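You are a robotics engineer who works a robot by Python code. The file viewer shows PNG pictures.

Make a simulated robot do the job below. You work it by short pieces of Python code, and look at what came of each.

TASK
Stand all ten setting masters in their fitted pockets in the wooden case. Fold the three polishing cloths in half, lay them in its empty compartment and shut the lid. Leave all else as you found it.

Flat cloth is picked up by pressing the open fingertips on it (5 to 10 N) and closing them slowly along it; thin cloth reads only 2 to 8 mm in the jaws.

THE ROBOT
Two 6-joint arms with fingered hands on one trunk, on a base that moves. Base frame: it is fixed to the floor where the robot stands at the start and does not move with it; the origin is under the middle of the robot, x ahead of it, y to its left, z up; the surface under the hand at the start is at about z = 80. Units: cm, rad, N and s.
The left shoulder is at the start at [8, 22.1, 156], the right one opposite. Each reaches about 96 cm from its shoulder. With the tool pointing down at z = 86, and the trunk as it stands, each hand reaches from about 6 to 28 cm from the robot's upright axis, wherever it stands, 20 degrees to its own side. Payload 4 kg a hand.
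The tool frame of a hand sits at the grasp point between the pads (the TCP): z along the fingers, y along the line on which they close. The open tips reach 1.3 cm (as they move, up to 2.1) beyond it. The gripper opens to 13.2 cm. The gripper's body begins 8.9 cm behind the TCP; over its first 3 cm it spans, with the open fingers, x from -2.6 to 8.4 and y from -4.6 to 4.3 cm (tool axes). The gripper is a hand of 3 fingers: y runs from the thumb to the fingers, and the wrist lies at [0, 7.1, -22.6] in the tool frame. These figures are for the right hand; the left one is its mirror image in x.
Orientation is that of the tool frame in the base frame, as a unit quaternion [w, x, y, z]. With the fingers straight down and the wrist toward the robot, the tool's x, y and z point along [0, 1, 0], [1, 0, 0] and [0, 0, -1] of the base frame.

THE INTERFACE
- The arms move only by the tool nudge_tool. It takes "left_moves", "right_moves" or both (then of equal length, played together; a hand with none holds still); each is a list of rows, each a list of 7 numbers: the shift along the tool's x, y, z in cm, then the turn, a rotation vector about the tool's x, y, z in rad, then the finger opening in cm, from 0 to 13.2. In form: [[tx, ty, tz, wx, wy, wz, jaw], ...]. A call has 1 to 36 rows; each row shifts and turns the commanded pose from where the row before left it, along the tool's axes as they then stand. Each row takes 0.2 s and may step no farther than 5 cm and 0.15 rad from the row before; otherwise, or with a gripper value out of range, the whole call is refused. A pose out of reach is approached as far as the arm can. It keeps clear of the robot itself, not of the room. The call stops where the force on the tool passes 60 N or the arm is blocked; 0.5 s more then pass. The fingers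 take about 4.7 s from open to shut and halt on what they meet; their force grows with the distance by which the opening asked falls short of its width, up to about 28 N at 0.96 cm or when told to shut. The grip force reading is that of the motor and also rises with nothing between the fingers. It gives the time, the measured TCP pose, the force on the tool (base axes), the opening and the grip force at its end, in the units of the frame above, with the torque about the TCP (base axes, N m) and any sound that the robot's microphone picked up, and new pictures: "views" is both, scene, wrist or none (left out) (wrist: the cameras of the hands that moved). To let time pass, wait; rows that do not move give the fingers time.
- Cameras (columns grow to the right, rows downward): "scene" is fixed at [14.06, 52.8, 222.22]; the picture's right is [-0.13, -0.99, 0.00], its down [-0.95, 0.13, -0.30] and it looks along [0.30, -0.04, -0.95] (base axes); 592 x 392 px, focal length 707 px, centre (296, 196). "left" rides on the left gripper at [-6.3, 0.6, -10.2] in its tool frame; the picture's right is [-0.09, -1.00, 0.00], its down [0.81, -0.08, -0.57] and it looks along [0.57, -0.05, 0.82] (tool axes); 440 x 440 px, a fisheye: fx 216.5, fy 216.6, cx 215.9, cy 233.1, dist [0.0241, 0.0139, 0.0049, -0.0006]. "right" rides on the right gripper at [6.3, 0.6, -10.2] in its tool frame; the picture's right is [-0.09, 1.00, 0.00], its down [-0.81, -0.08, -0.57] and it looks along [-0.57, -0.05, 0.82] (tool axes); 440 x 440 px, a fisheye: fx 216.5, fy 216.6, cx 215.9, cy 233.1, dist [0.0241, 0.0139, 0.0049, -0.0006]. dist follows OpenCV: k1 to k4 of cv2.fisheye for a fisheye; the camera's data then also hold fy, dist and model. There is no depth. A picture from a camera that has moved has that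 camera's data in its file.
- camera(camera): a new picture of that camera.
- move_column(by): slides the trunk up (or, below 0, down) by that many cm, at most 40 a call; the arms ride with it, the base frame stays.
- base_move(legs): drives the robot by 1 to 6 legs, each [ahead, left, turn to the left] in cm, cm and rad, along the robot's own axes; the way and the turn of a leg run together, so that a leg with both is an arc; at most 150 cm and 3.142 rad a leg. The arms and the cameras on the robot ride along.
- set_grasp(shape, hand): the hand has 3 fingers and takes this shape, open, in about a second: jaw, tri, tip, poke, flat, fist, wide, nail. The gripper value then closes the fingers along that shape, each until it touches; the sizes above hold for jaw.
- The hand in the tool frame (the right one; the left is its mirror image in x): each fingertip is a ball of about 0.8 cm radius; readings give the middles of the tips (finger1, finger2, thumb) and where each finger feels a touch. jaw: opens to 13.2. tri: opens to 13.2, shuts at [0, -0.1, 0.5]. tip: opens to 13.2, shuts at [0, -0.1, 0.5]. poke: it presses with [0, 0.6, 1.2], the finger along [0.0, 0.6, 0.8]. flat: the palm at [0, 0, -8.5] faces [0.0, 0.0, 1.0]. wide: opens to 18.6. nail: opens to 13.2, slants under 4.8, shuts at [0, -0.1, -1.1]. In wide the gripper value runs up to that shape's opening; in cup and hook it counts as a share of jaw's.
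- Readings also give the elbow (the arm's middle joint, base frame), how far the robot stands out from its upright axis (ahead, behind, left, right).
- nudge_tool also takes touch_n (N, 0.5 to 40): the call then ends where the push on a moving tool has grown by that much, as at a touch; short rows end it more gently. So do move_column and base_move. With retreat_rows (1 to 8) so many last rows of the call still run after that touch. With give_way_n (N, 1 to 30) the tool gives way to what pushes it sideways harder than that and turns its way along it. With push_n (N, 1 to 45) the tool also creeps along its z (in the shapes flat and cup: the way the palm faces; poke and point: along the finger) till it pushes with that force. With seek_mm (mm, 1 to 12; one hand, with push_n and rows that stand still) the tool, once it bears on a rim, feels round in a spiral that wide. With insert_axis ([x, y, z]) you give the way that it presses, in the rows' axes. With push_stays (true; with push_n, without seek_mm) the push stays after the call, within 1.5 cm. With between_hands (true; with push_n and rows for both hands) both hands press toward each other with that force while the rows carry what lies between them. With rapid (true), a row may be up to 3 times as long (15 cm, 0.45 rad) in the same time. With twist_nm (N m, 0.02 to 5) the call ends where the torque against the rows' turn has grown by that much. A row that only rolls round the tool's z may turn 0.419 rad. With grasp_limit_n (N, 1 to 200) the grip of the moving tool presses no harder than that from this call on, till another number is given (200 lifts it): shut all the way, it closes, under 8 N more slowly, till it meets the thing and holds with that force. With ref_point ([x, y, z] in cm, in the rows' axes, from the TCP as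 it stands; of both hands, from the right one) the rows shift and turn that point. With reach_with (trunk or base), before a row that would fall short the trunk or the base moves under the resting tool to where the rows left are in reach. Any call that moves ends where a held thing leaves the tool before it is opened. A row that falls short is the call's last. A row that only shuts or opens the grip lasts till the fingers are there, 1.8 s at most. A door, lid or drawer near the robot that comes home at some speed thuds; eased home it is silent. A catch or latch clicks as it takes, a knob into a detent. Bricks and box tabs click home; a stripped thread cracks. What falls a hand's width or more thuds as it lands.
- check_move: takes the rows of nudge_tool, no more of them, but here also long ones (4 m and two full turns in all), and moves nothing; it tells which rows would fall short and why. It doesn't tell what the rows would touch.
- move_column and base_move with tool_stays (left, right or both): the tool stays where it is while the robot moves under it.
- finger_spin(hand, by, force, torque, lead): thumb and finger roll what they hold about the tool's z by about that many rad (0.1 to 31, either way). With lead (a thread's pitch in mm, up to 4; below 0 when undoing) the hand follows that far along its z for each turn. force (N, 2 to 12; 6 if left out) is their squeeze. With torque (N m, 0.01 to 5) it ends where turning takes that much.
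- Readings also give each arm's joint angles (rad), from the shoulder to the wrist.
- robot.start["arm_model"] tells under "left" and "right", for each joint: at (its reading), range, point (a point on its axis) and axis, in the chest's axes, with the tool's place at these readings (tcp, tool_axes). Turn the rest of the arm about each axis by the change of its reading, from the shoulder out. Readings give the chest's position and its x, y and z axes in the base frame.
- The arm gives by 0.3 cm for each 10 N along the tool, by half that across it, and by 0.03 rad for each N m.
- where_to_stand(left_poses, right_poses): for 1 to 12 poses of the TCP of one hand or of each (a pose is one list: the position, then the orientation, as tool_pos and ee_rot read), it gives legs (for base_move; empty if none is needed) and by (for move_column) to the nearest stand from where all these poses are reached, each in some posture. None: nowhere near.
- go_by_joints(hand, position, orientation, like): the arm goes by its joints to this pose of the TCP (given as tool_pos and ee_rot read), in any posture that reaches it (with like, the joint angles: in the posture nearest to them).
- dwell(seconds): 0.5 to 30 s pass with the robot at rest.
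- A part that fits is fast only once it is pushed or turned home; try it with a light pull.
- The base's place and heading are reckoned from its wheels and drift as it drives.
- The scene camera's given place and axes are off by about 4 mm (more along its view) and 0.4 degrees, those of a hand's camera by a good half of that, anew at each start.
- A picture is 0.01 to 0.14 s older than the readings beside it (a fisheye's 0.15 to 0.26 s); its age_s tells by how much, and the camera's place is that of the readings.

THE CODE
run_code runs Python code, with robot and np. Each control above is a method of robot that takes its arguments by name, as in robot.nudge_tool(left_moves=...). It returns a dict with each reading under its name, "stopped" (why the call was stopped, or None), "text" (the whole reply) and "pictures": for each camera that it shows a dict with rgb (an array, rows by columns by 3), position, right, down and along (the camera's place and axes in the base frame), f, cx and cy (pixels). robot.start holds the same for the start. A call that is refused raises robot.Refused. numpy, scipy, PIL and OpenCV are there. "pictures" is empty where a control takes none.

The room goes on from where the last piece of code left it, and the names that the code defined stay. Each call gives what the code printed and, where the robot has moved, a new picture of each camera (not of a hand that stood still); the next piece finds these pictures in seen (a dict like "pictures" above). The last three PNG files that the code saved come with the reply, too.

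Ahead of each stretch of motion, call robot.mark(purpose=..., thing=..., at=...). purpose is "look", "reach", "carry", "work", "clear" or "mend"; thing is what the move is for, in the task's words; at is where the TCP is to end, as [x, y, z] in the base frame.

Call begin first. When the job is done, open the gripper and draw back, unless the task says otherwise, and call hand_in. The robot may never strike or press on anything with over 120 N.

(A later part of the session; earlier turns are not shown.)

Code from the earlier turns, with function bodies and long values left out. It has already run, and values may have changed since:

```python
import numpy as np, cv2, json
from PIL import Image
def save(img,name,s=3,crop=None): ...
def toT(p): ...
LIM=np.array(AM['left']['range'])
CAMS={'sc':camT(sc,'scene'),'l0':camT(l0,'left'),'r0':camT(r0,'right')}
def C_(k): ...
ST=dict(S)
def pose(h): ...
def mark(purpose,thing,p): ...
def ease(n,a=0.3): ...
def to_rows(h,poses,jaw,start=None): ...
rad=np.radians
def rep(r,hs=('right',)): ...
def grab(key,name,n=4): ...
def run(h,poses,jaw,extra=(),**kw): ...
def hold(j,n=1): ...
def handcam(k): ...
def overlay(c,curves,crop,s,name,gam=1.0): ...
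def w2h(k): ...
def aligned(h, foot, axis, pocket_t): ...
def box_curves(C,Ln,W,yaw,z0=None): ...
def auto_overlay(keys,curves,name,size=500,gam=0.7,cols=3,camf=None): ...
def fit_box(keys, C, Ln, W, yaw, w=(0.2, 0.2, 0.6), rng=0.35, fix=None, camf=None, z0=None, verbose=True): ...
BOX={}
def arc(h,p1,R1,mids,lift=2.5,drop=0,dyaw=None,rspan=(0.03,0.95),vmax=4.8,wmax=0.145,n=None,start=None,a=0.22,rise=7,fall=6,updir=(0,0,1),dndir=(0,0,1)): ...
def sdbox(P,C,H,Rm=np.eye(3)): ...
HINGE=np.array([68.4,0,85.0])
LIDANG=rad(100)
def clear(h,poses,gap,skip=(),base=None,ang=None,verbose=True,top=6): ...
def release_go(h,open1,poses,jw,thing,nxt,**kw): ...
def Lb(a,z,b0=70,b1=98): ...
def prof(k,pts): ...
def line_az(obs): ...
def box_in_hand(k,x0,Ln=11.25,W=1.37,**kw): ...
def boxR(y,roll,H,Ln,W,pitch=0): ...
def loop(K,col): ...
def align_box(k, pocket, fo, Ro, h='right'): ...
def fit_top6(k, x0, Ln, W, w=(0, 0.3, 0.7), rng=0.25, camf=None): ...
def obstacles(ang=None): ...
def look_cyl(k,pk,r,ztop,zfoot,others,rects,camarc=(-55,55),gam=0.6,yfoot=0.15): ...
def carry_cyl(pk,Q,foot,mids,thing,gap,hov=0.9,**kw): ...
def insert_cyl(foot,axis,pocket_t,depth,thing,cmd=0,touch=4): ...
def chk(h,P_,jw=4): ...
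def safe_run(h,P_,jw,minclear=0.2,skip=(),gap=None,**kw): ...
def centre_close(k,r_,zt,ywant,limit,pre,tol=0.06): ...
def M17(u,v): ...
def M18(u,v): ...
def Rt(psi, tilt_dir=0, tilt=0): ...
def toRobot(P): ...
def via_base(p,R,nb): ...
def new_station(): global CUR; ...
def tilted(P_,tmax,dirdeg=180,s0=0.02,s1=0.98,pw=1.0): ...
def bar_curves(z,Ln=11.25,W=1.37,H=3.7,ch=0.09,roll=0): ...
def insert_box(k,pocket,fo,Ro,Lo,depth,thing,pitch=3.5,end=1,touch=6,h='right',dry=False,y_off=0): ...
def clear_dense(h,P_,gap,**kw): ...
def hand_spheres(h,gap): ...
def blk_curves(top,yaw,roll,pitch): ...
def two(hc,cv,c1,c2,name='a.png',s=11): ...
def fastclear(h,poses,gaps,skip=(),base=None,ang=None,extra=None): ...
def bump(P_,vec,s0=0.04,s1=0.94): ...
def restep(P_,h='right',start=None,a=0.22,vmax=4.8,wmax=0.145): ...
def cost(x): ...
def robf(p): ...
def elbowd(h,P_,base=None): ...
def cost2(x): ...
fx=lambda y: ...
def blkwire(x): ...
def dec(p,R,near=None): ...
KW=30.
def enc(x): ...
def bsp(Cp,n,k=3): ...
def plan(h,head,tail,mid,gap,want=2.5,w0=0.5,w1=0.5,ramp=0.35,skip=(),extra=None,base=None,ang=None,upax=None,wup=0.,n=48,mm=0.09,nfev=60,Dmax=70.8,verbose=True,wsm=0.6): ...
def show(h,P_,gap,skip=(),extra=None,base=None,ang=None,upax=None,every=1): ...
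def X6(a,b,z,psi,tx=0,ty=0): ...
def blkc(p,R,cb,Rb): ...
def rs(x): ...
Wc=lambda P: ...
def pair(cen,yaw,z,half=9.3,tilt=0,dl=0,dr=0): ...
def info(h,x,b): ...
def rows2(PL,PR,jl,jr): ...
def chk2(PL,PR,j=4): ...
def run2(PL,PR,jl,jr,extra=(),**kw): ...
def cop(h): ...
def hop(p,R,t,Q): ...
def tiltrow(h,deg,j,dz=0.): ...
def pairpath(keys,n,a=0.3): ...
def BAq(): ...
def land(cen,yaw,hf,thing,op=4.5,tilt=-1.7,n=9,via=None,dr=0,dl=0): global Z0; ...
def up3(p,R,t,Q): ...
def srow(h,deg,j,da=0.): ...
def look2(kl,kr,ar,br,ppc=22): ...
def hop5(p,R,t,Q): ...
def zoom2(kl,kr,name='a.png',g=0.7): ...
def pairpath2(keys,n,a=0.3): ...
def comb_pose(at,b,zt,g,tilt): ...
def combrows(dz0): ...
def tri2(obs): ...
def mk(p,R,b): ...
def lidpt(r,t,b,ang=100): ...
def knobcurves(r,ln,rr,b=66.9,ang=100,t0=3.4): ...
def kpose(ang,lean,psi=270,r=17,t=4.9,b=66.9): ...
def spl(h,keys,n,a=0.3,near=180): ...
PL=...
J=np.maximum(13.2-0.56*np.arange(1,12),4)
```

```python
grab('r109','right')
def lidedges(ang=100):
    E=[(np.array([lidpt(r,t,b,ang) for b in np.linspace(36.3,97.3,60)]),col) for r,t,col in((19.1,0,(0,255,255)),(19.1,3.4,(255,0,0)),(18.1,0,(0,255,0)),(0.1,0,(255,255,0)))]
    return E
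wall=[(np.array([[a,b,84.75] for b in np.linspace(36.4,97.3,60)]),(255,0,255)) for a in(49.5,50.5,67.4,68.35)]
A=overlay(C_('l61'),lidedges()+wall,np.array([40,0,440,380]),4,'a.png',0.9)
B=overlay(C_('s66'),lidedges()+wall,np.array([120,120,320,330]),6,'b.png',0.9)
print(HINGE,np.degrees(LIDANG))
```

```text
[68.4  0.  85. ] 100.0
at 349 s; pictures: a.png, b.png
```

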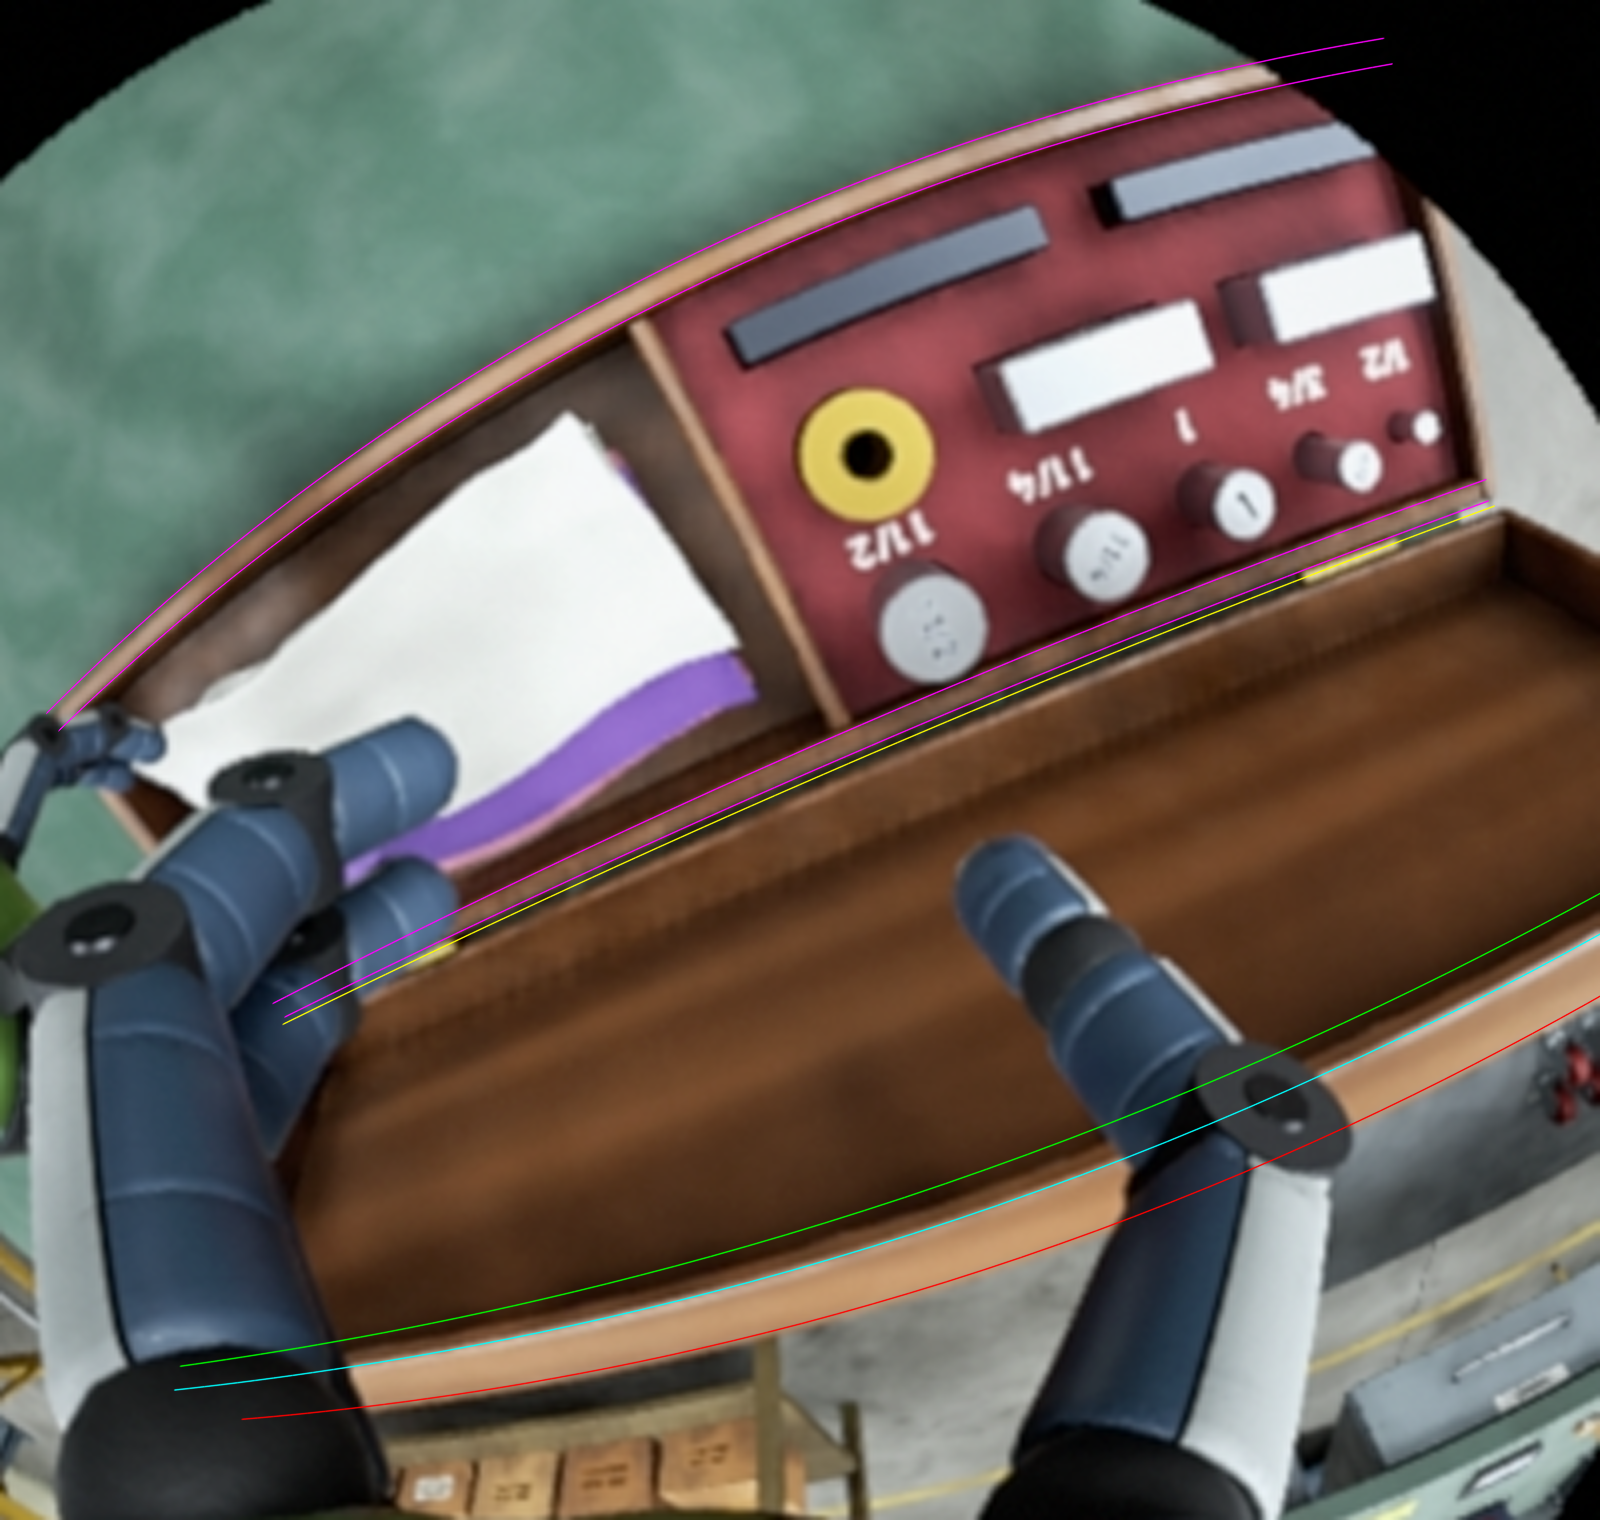

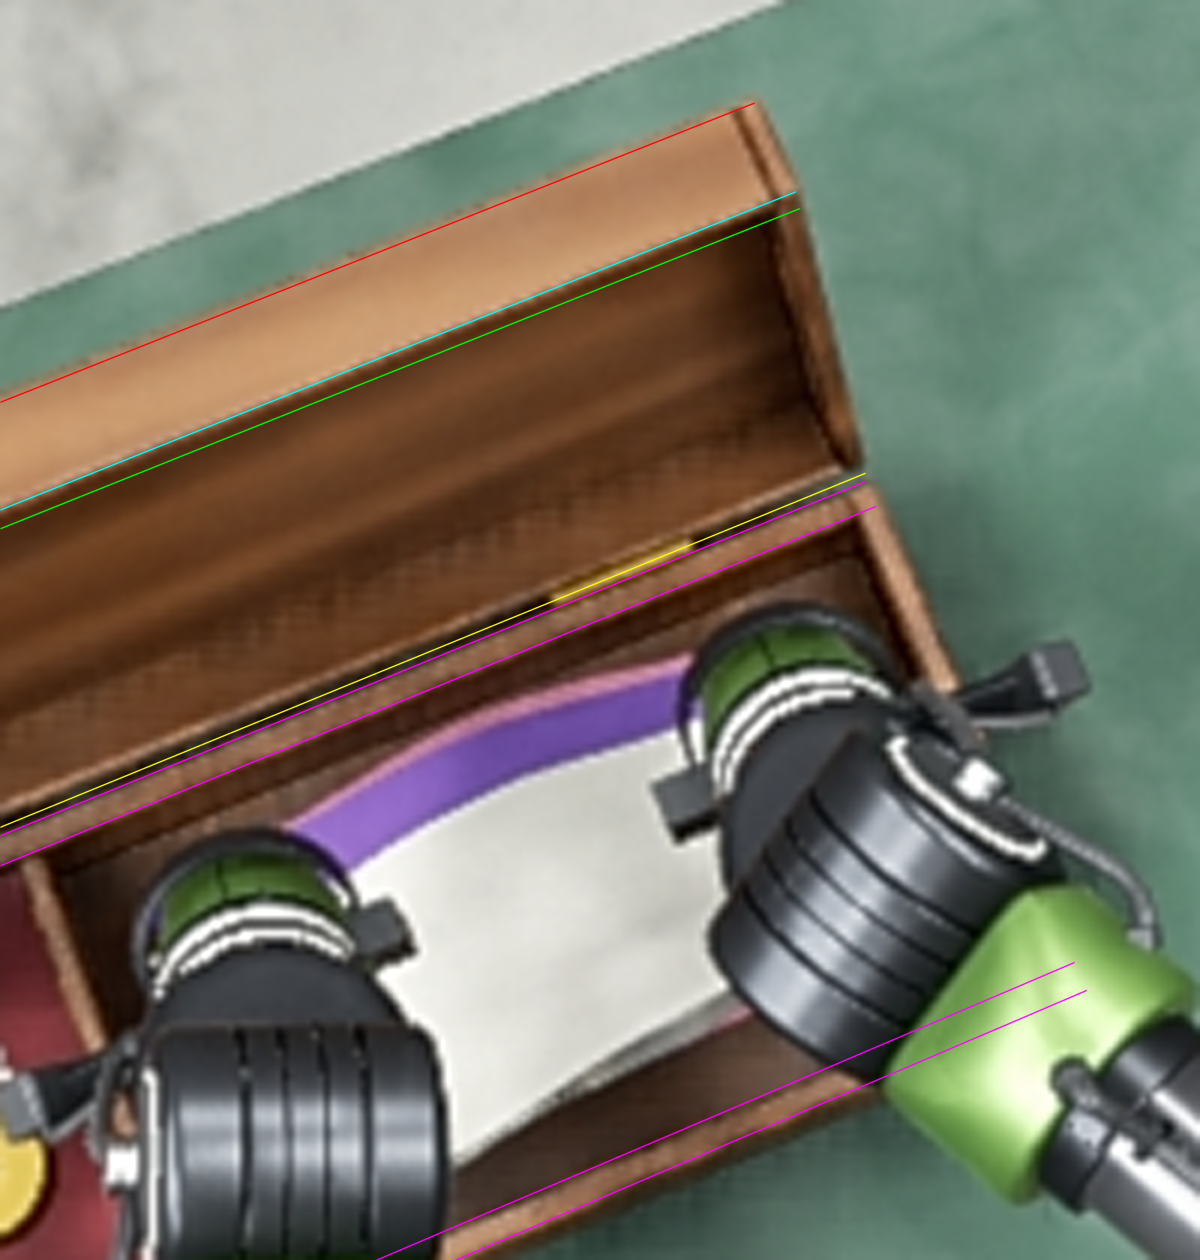

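```python
KN=BOX.pop('knob')
def edgepose(ang,beta,g=4.0,rf=17.5,tf=-0.8,b=44.0):
    lean=(90-ang)-beta     # >0 wrist toward the robot
    R=Rt(180,180,lean); return lidpt(rf,tf,b,ang)-R@[0,g/2+0.8,0.47],R
beta=lambda ang: np.interp(ang,[18,60,100],[20,8,-5])
for ang in(100,85,70,55,40,25,18):
    x=edgepose(ang,beta(ang)); o=clear('right',[x],4.0,ang=rad(ang),verbose=False,top=4)
    th=x[0]+x[1]@[0,-2.8,.42]-lidpt(0,0,44,ang); u=np.array([-np.cos(rad(ang)),0,np.sin(rad(ang))]); n_=np.array([np.sin(rad(ang)),0,np.cos(rad(ang))])
    print(ang,x[0].round(1),'thumb r,t',round(th@u,2),round(th@n_,2),info('right',x,None),[(k,v[0],v[2]) for k,v in o])
for psi in(200,215,238):
    for lean,p in((15,[54.5,66.9,105]),(18,[54,66.9,95]),(0,[51.5,66.9,90])): print(psi,lean,info('left',(np.array(p),Rt(psi,0,lean)),None))
```

```text
100 [ 73.6  44.  102.6] thumb r,t 18.04 4.77 [-0.3  0.5  1.2 -0.2 -1.1 -2.8] m 0.23 D 63.9 e 40 [('lidfront', 0.1, 1), ('lidtop', 0.56, 24), ('lidR', 4.61, 2), ('lidback', 15.68, 0)]
85 [ 68.9  44.  103.1] thumb r,t 17.56 4.8 [-0.4  0.3  1.5 -0.3 -1.1 -2.7] m 0.30 D 57.3 e 34 [('lidfront', 0.05, 1), ('lidtop', 0.58, 24), ('lidR', 4.58, 2), ('lidback', 15.66, 0)]
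70 [ 64.3  44.  102.4] thumb r,t 17.09 4.78 [-0.5  0.1  1.7 -0.5 -0.9 -2.6] m 0.44 D 52.8 e 29 [('lidfront', -0.01, 1), ('lidtop', 0.55, 24), ('lidR', 4.55, 3), ('lidback', 15.21, 24)]
55 [ 60.1  44.  100.5] thumb r,t 16.63 4.73 [-0.6 -0.1  1.8 -0.8 -0.8 -2.3] m 0.75 D 51.1 e 27 [('lidfront', -0.05, 1), ('lidtop', 0.48, 24), ('lidR', 4.52, 3), ('wallR', 14.32, 0)]
40 [56.6 44.  97.7] thumb r,t 16.22 4.65 [-0.7 -0.2  1.7 -1.3 -0.7 -1.7] m 0.86 D 52.8 e 28 [('lidfront', -0.1, 2), ('lidtop', 0.38, 24), ('lidR', 4.5, 3), ('front', 10.84, 0)]
25 [53.9 44.  94. ] thumb r,t 15.82 4.54 [-0.8 -0.3  1.5 -1.8 -0.8 -1.2] m 0.89 D 57.5 e 29 [('lidfront', -0.18, 2), ('lidtop', 0.24, 24), ('lidR', 4.47, 3), ('front', 6.37, 0)]
18 [53.  44.  92.1] thumb r,t 15.63 4.48 [-0.9 -0.2  1.4 -2.  -1.  -1. ] m 0.90 D 60.5 e 29 [('lidfront', -0.22, 2), ('lidtop', 0.16, 24), ('front', 4.24, 0), ('lidR', 4.47, 3)]
200 15 [-0.1  0.1  1.9 -0.3 -1.6 -2.7] m 0.26 D 47.9 e 31
200 18 [-0.1  0.   1.6 -0.3 -1.4 -2.7] m 0.32 D 54.8 e 30
200 0 [-0.2 -0.2  1.7 -0.4 -0.9 -2.5] m 0.54 D 52.9 e 26
215 15 [-0.2  0.1  1.9 -0.4 -1.7 -2.5] m 0.33 D 48.9 e 31
215 18 [-0.2  0.1  1.6 -0.4 -1.5 -2.4] m 0.55 D 55.7 e 31
215 0 [-0.2 -0.2  1.7 -0.6 -1.1 -2.1] m 0.86 D 53.6 e 26
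238 15 [-0.2  0.1  1.8 -0.6 -1.8 -2.2] m 0.16 D 51.1 e 32
238 18 [-0.2  0.1  1.5 -0.6 -1.6 -2.1] m 0.36 D 57.8 e 32
238 0 [-0.3 -0.1  1.6 -0.7 -1.3 -1.8] m 0.67 D 55.1 e 27
at 349 s; pictures: none, as the robot has not moved
```

```python
Rg=Rt(180,180,-5); G0=lidpt(17.55,1.7,44,100)-Rg@[0,0,0.45]; up=-Rg[:,2]
PR=spl('right',[(np.array([57.3,42.3,95.]),Rt(180,180,1)),(np.array([59.5,42.7,104.]),Rt(180,180,1)),(np.array([66,43.4,110.]),Rt(180,180,-1)),(G0+up*7.3+[-0.2,0,0],Rg),(G0+up*3,Rg),(G0,Rg)],19,0.3)
PL=spl('left',[(np.array([57.5,65.8,105.6]),Rt(234,0,7)),(np.array([54.3,66.9,105.0]),Rt(230,0,12))],12,0.45,near=238); PL=PL+[PL[-1]]*7
JR=np.interp(np.arange(19),[0,4,8,18],[4.3,4.3,5.6,5.6]); JL=np.maximum(6.88-0.45*np.arange(1,20),4.0)
clear_dense('right',PR,JR,top=4); clear_dense('left',PL,JL,top=2)
print('left vs sweep',[clear('left',PL[-1:],4.0,ang=rad(a_),verbose=False,top=1)[0][1][0] for a_ in(70,60,55,50,45,40,30)])
print([ (p.round(1).tolist()) for p,_ in PR[-6:]]); t=chk2(PL,PR); print(t[:100])
if t.startswith('every'):
    mark('reach','lid of the wooden case',G0); run2(PL,PR,JL,JR,touch_n=None) if False else run2(PL,PR,JL,JR)
    grab('r110','right'); grab('l62','left')
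    overlay(C_('r110'),lidedges(),np.array([60,40,400,400]),4,'a.png',0.9)
```

```text
n 37 clear [('lidtop', (0.94, 32, 24)), ('lidfront', (0.94, 32, 24)), ('front', (4.5, 0, 12)), ('wallR', (4.58, 0, 0))] | margin (np.float64(0.19), np.float64(63.7), np.float64(0.07))
n 37 clear [('lidfront', (8.44, 0, 25)), ('lidtop', (10.94, 0, 25))] | margin (np.float64(0.26), np.float64(52.0), np.float64(0.02))
left vs sweep [4.95, 3.07, 2.89, 2.74, 2.64, 3.36, 6.14]
[[72.2, 43.9, 108.8], [73.3, 44.0, 107.1], [73.4, 44.0, 105.3], [73.4, 44.0, 104.0], [73.3, 44.0, 103.0], [73.3, 44.0, 102.4]]
every row is in reach / left fingertips at the last pose, as now bent (base frame): [[31.5, 75.5, 10
t 353.3 stopped: None
 left p [ 54.31  66.94 104.99] yaw 230.6 z-axis [-0.201 -0.002 -0.98 ] F [ 0.2  1.5 -0.2] T [-0.22  0.01  0.04] gap 4.08 grip 0.2
 right p [ 73.28  43.96 102.39] yaw 179.8 z-axis [-0.086 -0.003 -0.996] F [0.3 0.4 0.8] T [-0.09  0.07  0.  ] gap 5.47 grip 0.1 
 left_fingertips: [[-1.18, 2.81, 0.49], [1.19, 2.84, 0.48], [0.02, -2.96, 0.4]] | right_fingertips: [[1.14, 3.6, 0.42], [-1.17, 3.65, 0.47], [0.04, -3.68, 0.57]] | left joints allow a turn about the tool's z of: [0.698, -0.349] | right joints allow a turn about the tool's z of: [1.571, -0.175] | base [7.1290e+00 4.7757e+01 5.0000e-03 1.5597e+02]
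at 353 s; pictures: scene, right, left, a.png
```

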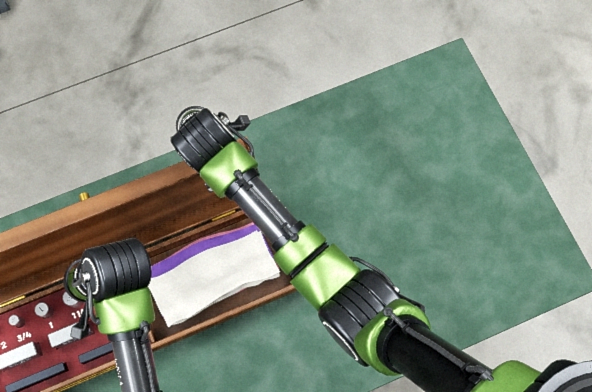

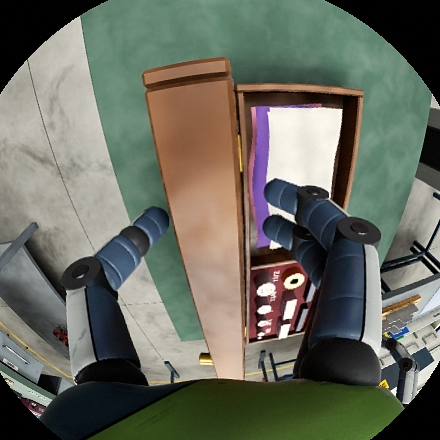

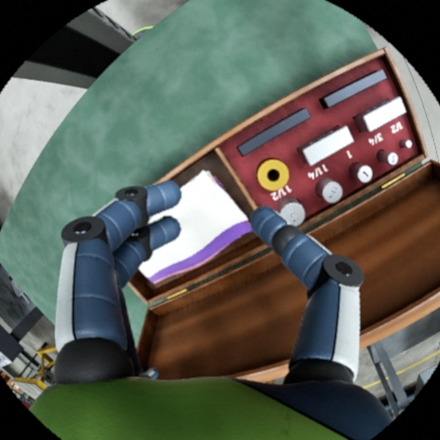

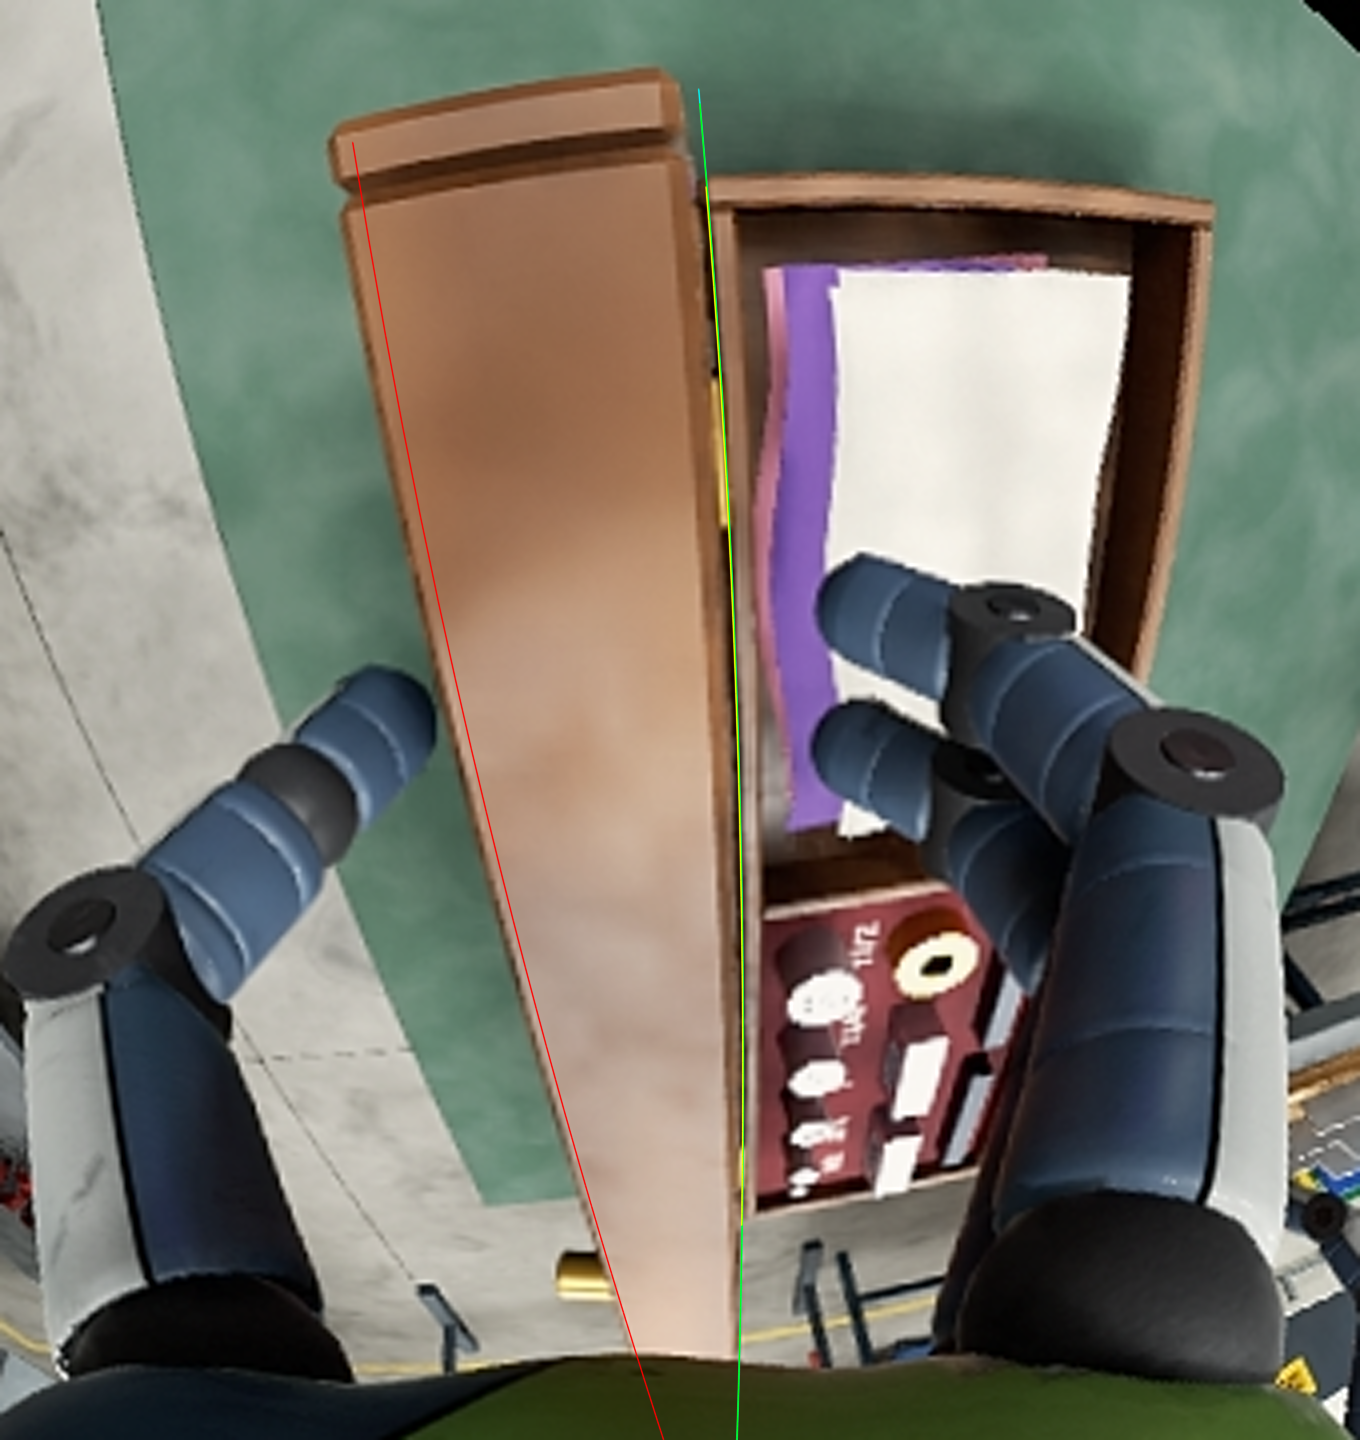

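```python
grab('r110','right',8); grab('s67','scene',8)
X,e=tri2([(C_('r110'),199.2,358.4),(C_('s66'),83.3,193.6)]); u=np.array([-np.cos(rad(100)),0,np.sin(rad(100))]); n_=np.array([np.sin(rad(100)),0,np.cos(rad(100))]); d=X-lidpt(0,0,X[1]); print(X,e,'r,t',d@u,d@n_)
kc=knobcurves(d@u,d@n_-3.55,0.9,b=X[1],t0=3.55)
A=overlay(C_('r110'),kc,np.array([186,342,222,378]),20,None,0.9); B=overlay(C_('s66'),kc,np.array([66,178,102,214]),20,None,0.9)
Image.fromarray(np.hstack([A,B])).save('a.png')
AE=18; n=19; angs=100+(AE-100)*ease(n,0.35)
PR=[edgepose(a_,beta(a_),tf=-0.65) for a_ in angs]; JR=np.maximum(5.47-0.5*np.arange(1,n+1),4.0)
print(angs.round(1)); print(chk('right',PR,JR)); rows=np.array(to_rows('right',PR,JR)); print(np.linalg.norm(rows[:,:3],axis=1).max(),np.linalg.norm(rows[:,3:6],axis=1).max())
print([ [(k,v[0]) for k,v in clear('right',[x],g,ang=rad(a_),verbose=False,top=1)][0] for x,g,a_ in list(zip(PR,JR,angs))[::3]])
```

```text
[ 77.62  67.   100.2 ] [array([-0.4,  0.2]), array([0.2, 0.3])] r,t 16.55274922610797 6.341994406934001
[98.7 96.6 93.7 90.  85.6 80.4 74.3 68.2 62.1 55.9 49.8 43.7 37.6 32.4
 28.  24.3 21.4 19.3 18. ]
every row is in reach
1.8966879556490166 0.07649870518784599
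[('lidfront', 0.38), ('lidfront', -0.09), ('lidfront', -0.14), ('lidfront', -0.2), ('lidfront', -0.26), ('lidfront', -0.33), ('lidfront', -0.37)]
at 353 s; pictures: scene, a.png
```

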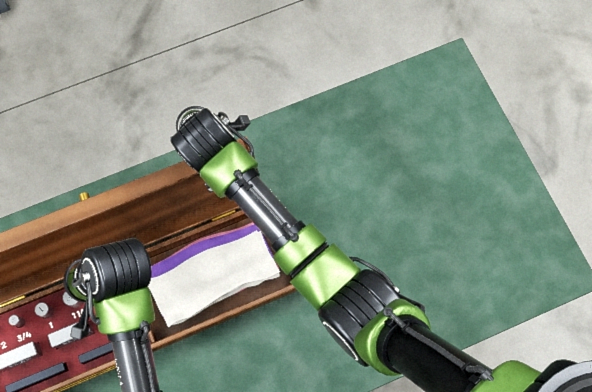

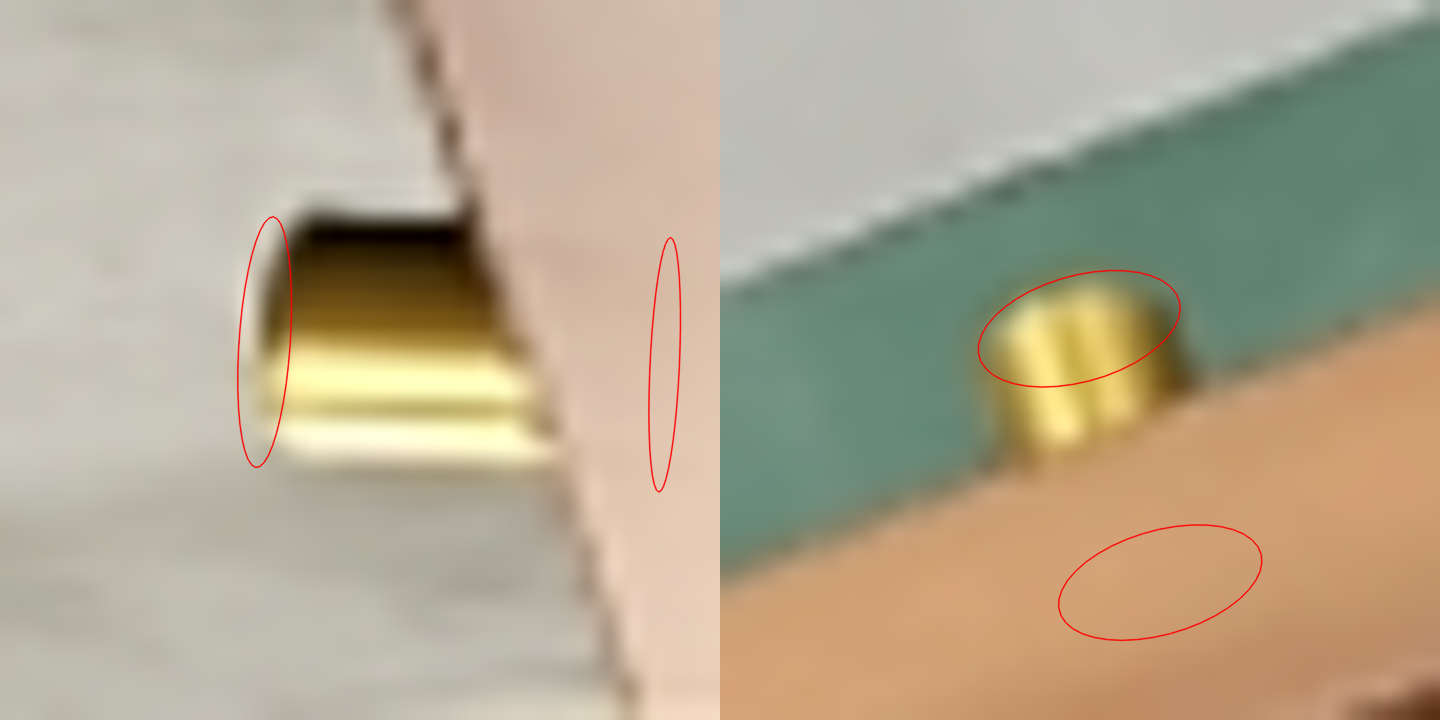

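```python
PR=[edgepose(a_,beta(a_),g=4.2,tf=-0.7) for a_ in angs]; JR=np.maximum(5.47-0.5*np.arange(1,n+1),4.2)
FR0=toT(ST['right_wrist_force'])
mark('work','lid of the wooden case',PR[-1][0]); run('right',PR,JR)
grab('r111','right'); grab('l63','left'); grab('s68','scene')
kc=knobcurves(16.6,2.6,0.9,b=67,ang=18,t0=3.55)
def lidedges(ang=100): return [(np.array([lidpt(r,t,b,ang) for b in np.linspace(36.3,97.3,60)]),col) for r,t,col in((19.1,0.15,(0,255,255)),(19.1,3.55,(255,0,0)),(0.1,3.55,(255,255,0)))]
A=overlay(C_('l63'),lidedges(18)+kc,np.array([40,40,400,400]),2.5 if False else 3,'a.png',0.9); B=overlay(C_('r111'),lidedges(18)+kc,np.array([40,40,400,400]),3,'b.png',0.9)
```

```text
t 357.7 stopped: None
 right p [53.   44.01 92.25] yaw 179.8 z-axis [ 0.788 -0.001 -0.615] F [-1.4 -2.4 -3.3] T [ 0.14 -0.36  0.35] gap 4.25 grip 0.1 
 right_fingertips: [[1.22, 2.92, 0.47], [-1.14, 2.89, 0.49], [0.01, -2.97, 0.38]] | right_touch: [[1.22, 2.72, -0.31], [-1.21, 2.73, -0.34], -] | right joints allow a turn about the tool's z of: [4.887, -0.873] | base [7.1290e+00 4.7757e+01 5.0000e-03 1.5597e+02]
at 358 s; pictures: scene, right, a.png, b.png
```

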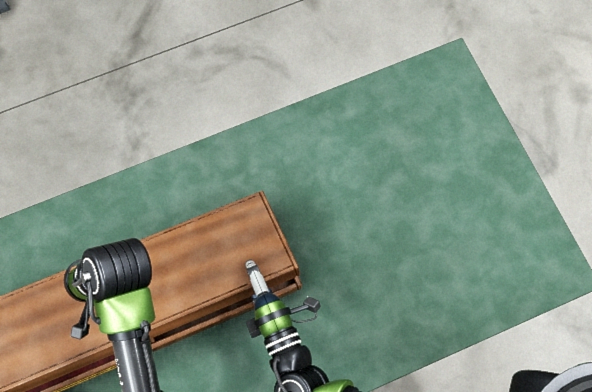

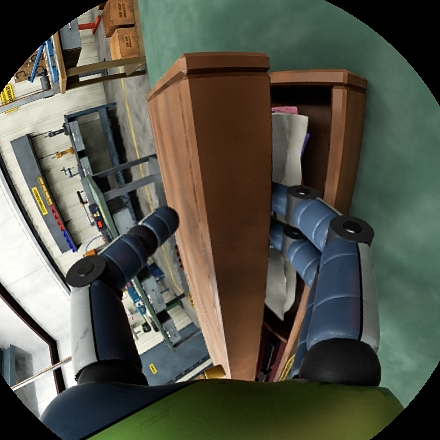

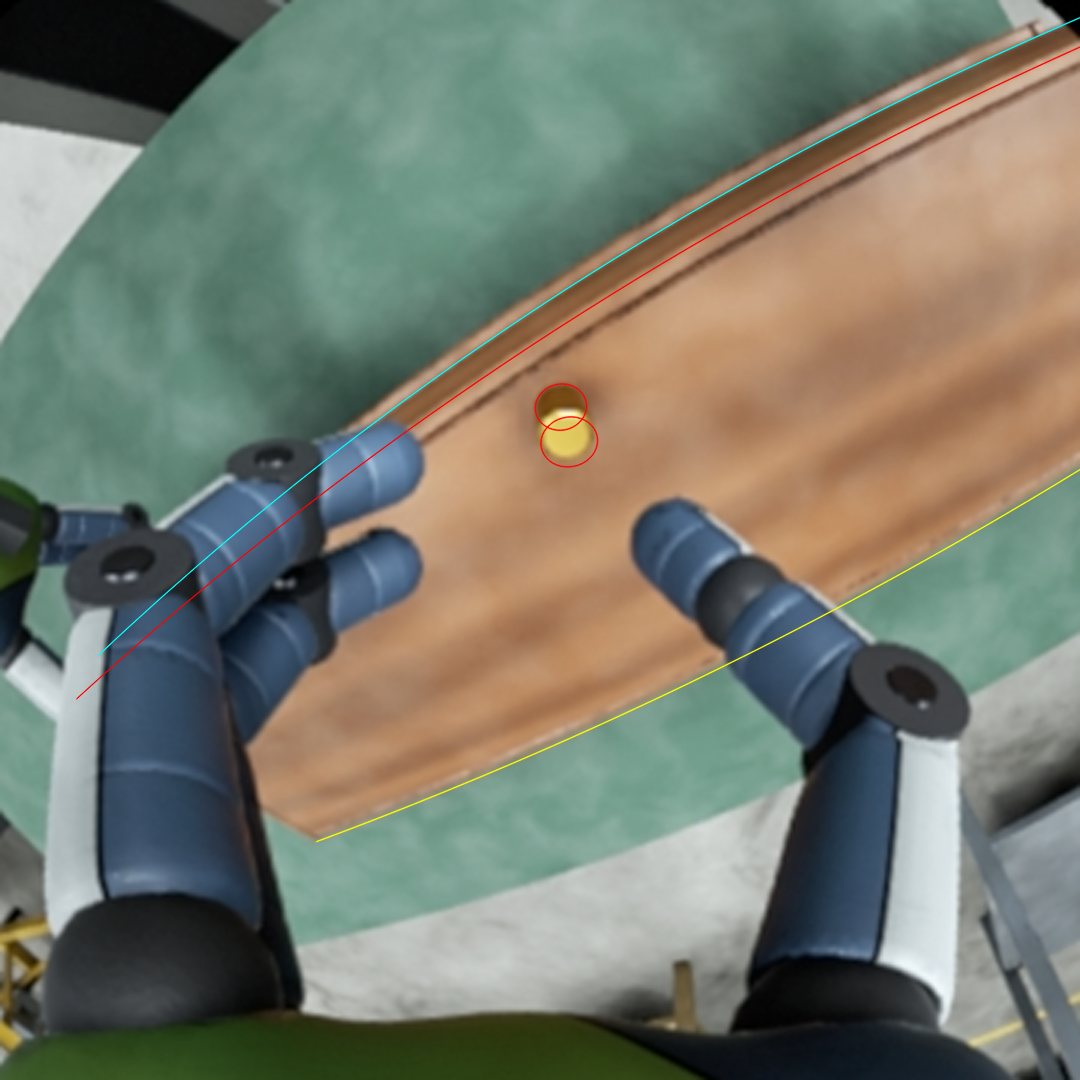

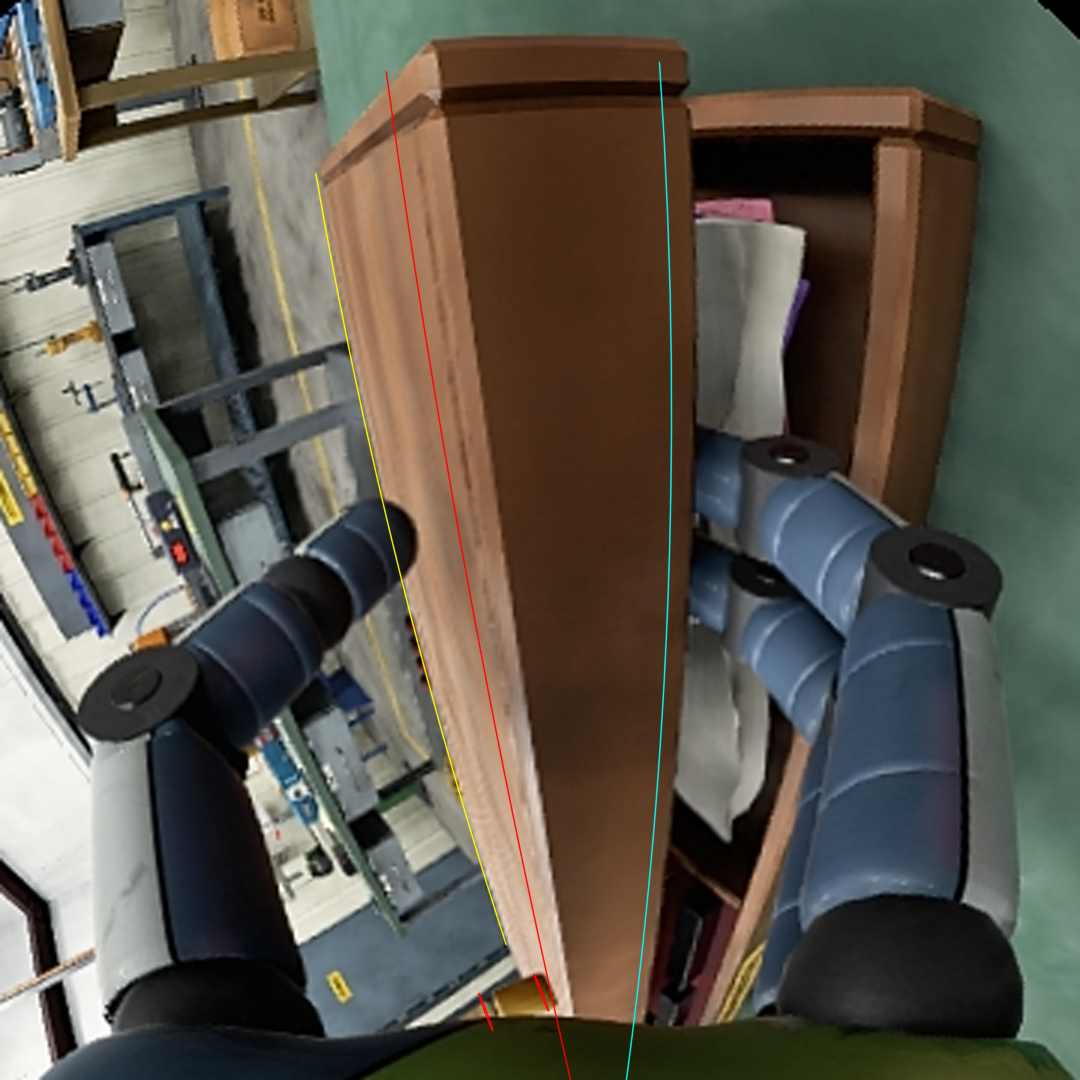

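```python
grab('l63','left',8); grab('r111','right',8)
for ang in(16.7,):
    kc=knobcurves(16.6,2.6,0.9,b=67,ang=ang,t0=3.55)
    A=overlay(C_('l63'),kc,np.array([210,160,246,200]),20,None,0.9); B=overlay(C_('r111'),kc+lidedges(ang),np.array([195,350,231,390]),20,None,0.9)
    Image.fromarray(np.hstack([A,B])).save('a.png'); print(lidpt(16.6,6.15,67,ang),lidpt(16.6,3.55,67,ang))
```

```text
[54.36741378 67.         95.66079297] [53.62027643 67.         93.17045449]
at 358 s; pictures: a.png
```

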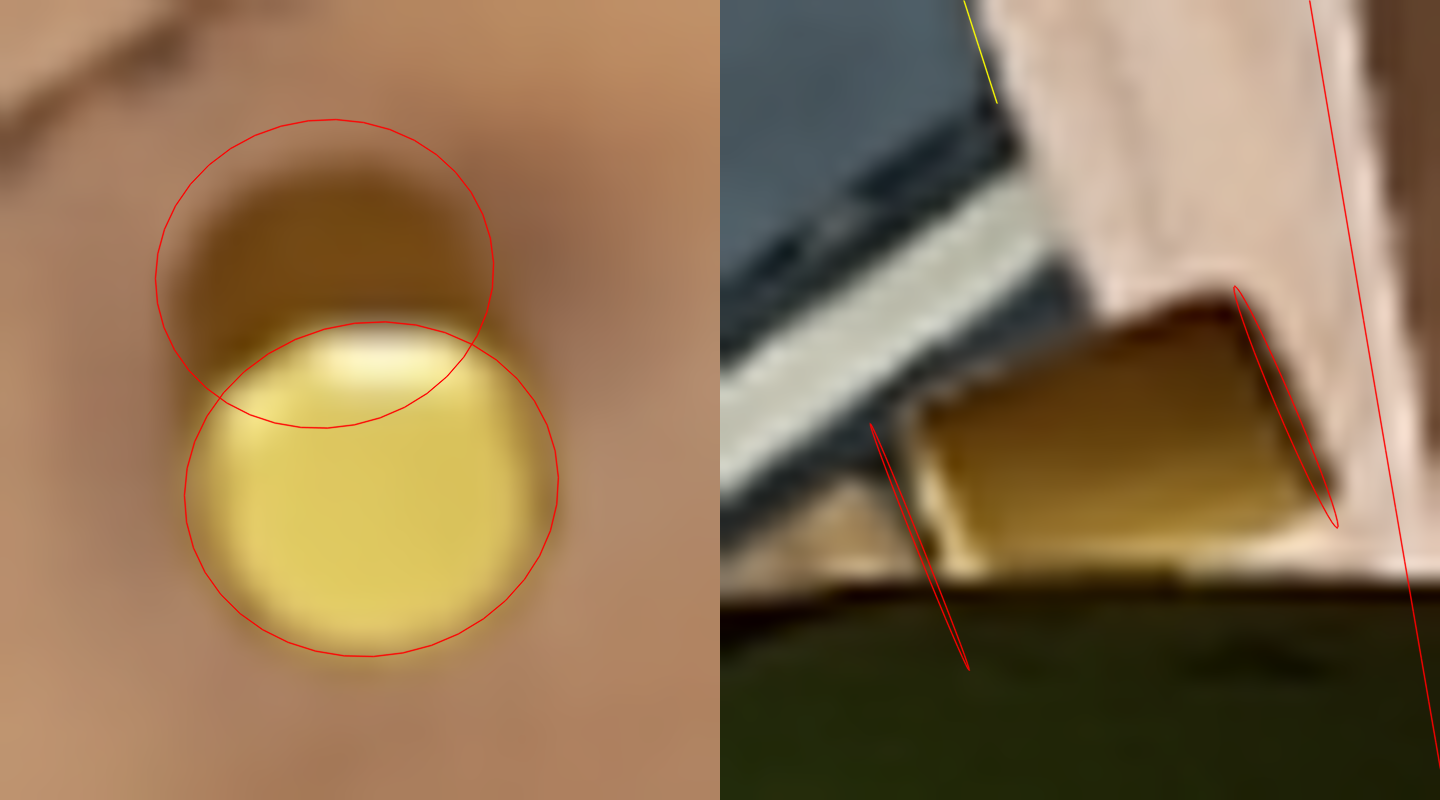

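```python
A0=16.7; Rk=Rt(230,0,A0); K0=lidpt(16.55,4.65,66.95,A0)-Rk@[0,0.2,0.45]; nk=-Rk[:,2]
PL=spl('left',[(K0+nk*6+[-0.3,0,0],Rk),(K0+nk*3,Rk),(K0,Rk)],8,0.45,near=230); JL=[4,4,3.8,3.6,3.4,3.4,3.4,3.4]
clear_dense('left',PL,JL,ang=rad(A0),top=2); t=chk('left',PL,JL); print(t,K0.round(2))
if t.startswith('every'):
    mark('reach','knob of the lid',K0); run('left',PL,JL)
    FL0=toT(ST['left_wrist_force']); grab('l64','left'); save(CAMS['l64']['rgb'],'a.png',5,crop=(130,130,310,290))
```

```text
n 15 clear [('lidtop', (0.31, 14, 24)), ('lidfront', (0.31, 14, 12))] | margin (np.float64(0.27), np.float64(57.0), np.float64(0.04))
every row is in reach [54.24 67.1  94.6 ]
t 359.9 stopped: None
 left p [54.18 67.06 94.58] yaw 231.4 z-axis [-0.29  -0.004 -0.957] F [0.1 0.9 0.7] T [-0.16 -0.02  0.04] gap 3.5 grip 0.0 
 left_fingertips: [[-1.16, 2.48, 0.47], [1.22, 2.53, 0.54], [0.05, -2.64, 0.46]] | right_touch: [[1.21, 2.78, -0.34], [-1.21, 2.7, -0.39], -] | left joints allow a turn about the tool's z of: [0.698, -0.873] | base [7.1290e+00 4.7757e+01 5.0000e-03 1.5597e+02]
at 360 s; pictures: scene, left, a.png
```

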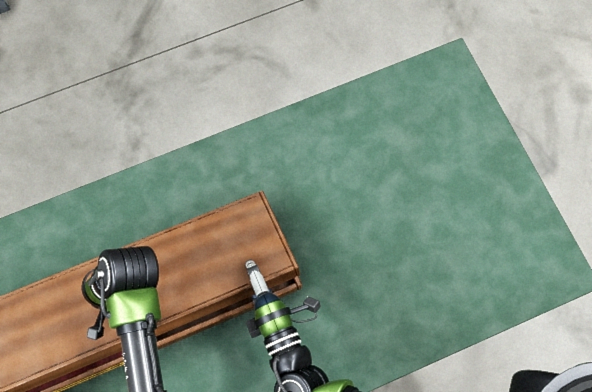

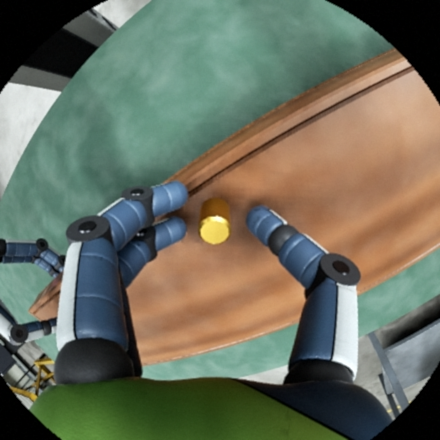

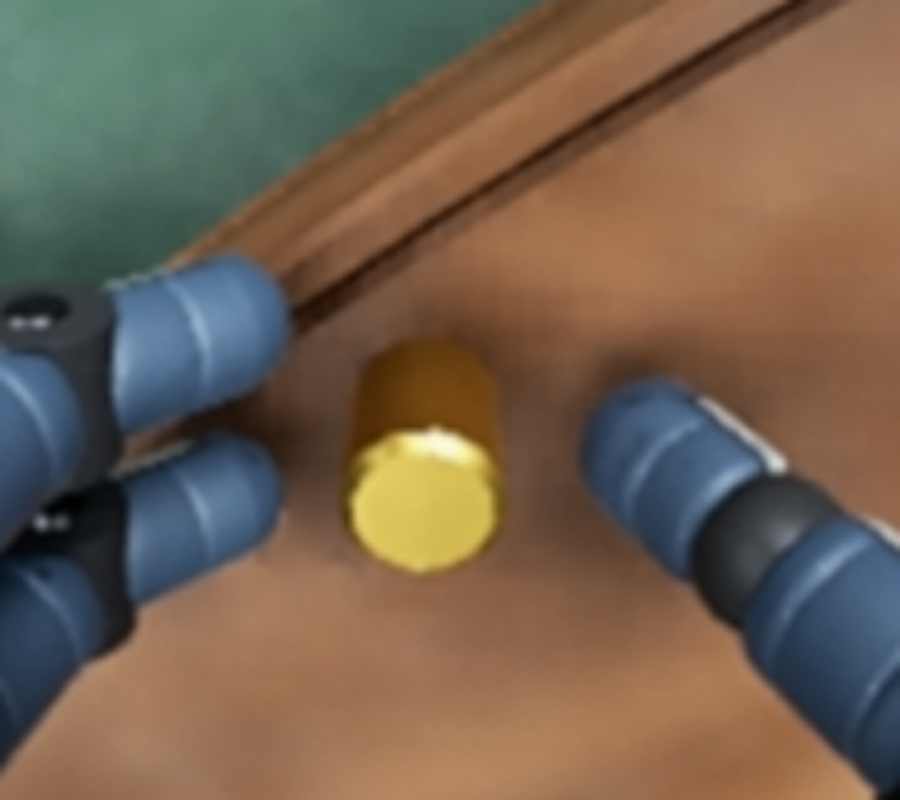

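```python
mark('work','knob of the lid',K0)
rep(robot.nudge_tool(left_moves=hold(0,1),grasp_limit_n=22,views='none'),('left','right'))
grab('l65','left'); save(CAMS['l65']['rgb'],'a.png',5,crop=(130,130,310,290))
```

```text
t 362.3 stopped: None
 left p [54.15 67.1  94.53] yaw 231.4 z-axis [-0.293 -0.005 -0.956] F [-0.7  2.8  0.4] T [-0.19 -0.05  0.05] gap 1.02 grip 15.4
 right p [53.   44.02 92.23] yaw 179.8 z-axis [ 0.788 -0.001 -0.615] F [-2.1 -2.5 -4.8] T [ 0.14 -0.37  0.37] gap 4.2 grip 0.1 
 left_mean force: [-0.16, 1.42, 0.69] | left_fingertips: [[-1.17, 0.91, 0.34], [1.18, 1.03, 0.5], [-0.01, -1.42, 0.34]] | left_touch: [[-0.7, 0.55, 0.44], [0.75, 0.69, 0.48], [0.06, -0.71, 0.28]] | right_mean force: [-1.17, -2.62, -4.6] | right_fingertips: [[1.22, 2.92, 0.47], [-1.19, 2.93, 0.58], [0.01, -2.97, 0.38]] | right_touch: [[1.22, 2.6, -0.26], [-1.18, 2.77, -0.3], -] | left joints allow a turn about the tool's z of: [0.698, -0.873] | base [7.1190e+00 4.7760e+01 5.0000e-03 1.5597e+02]
at 362 s; pictures: scene, left, a.png
```

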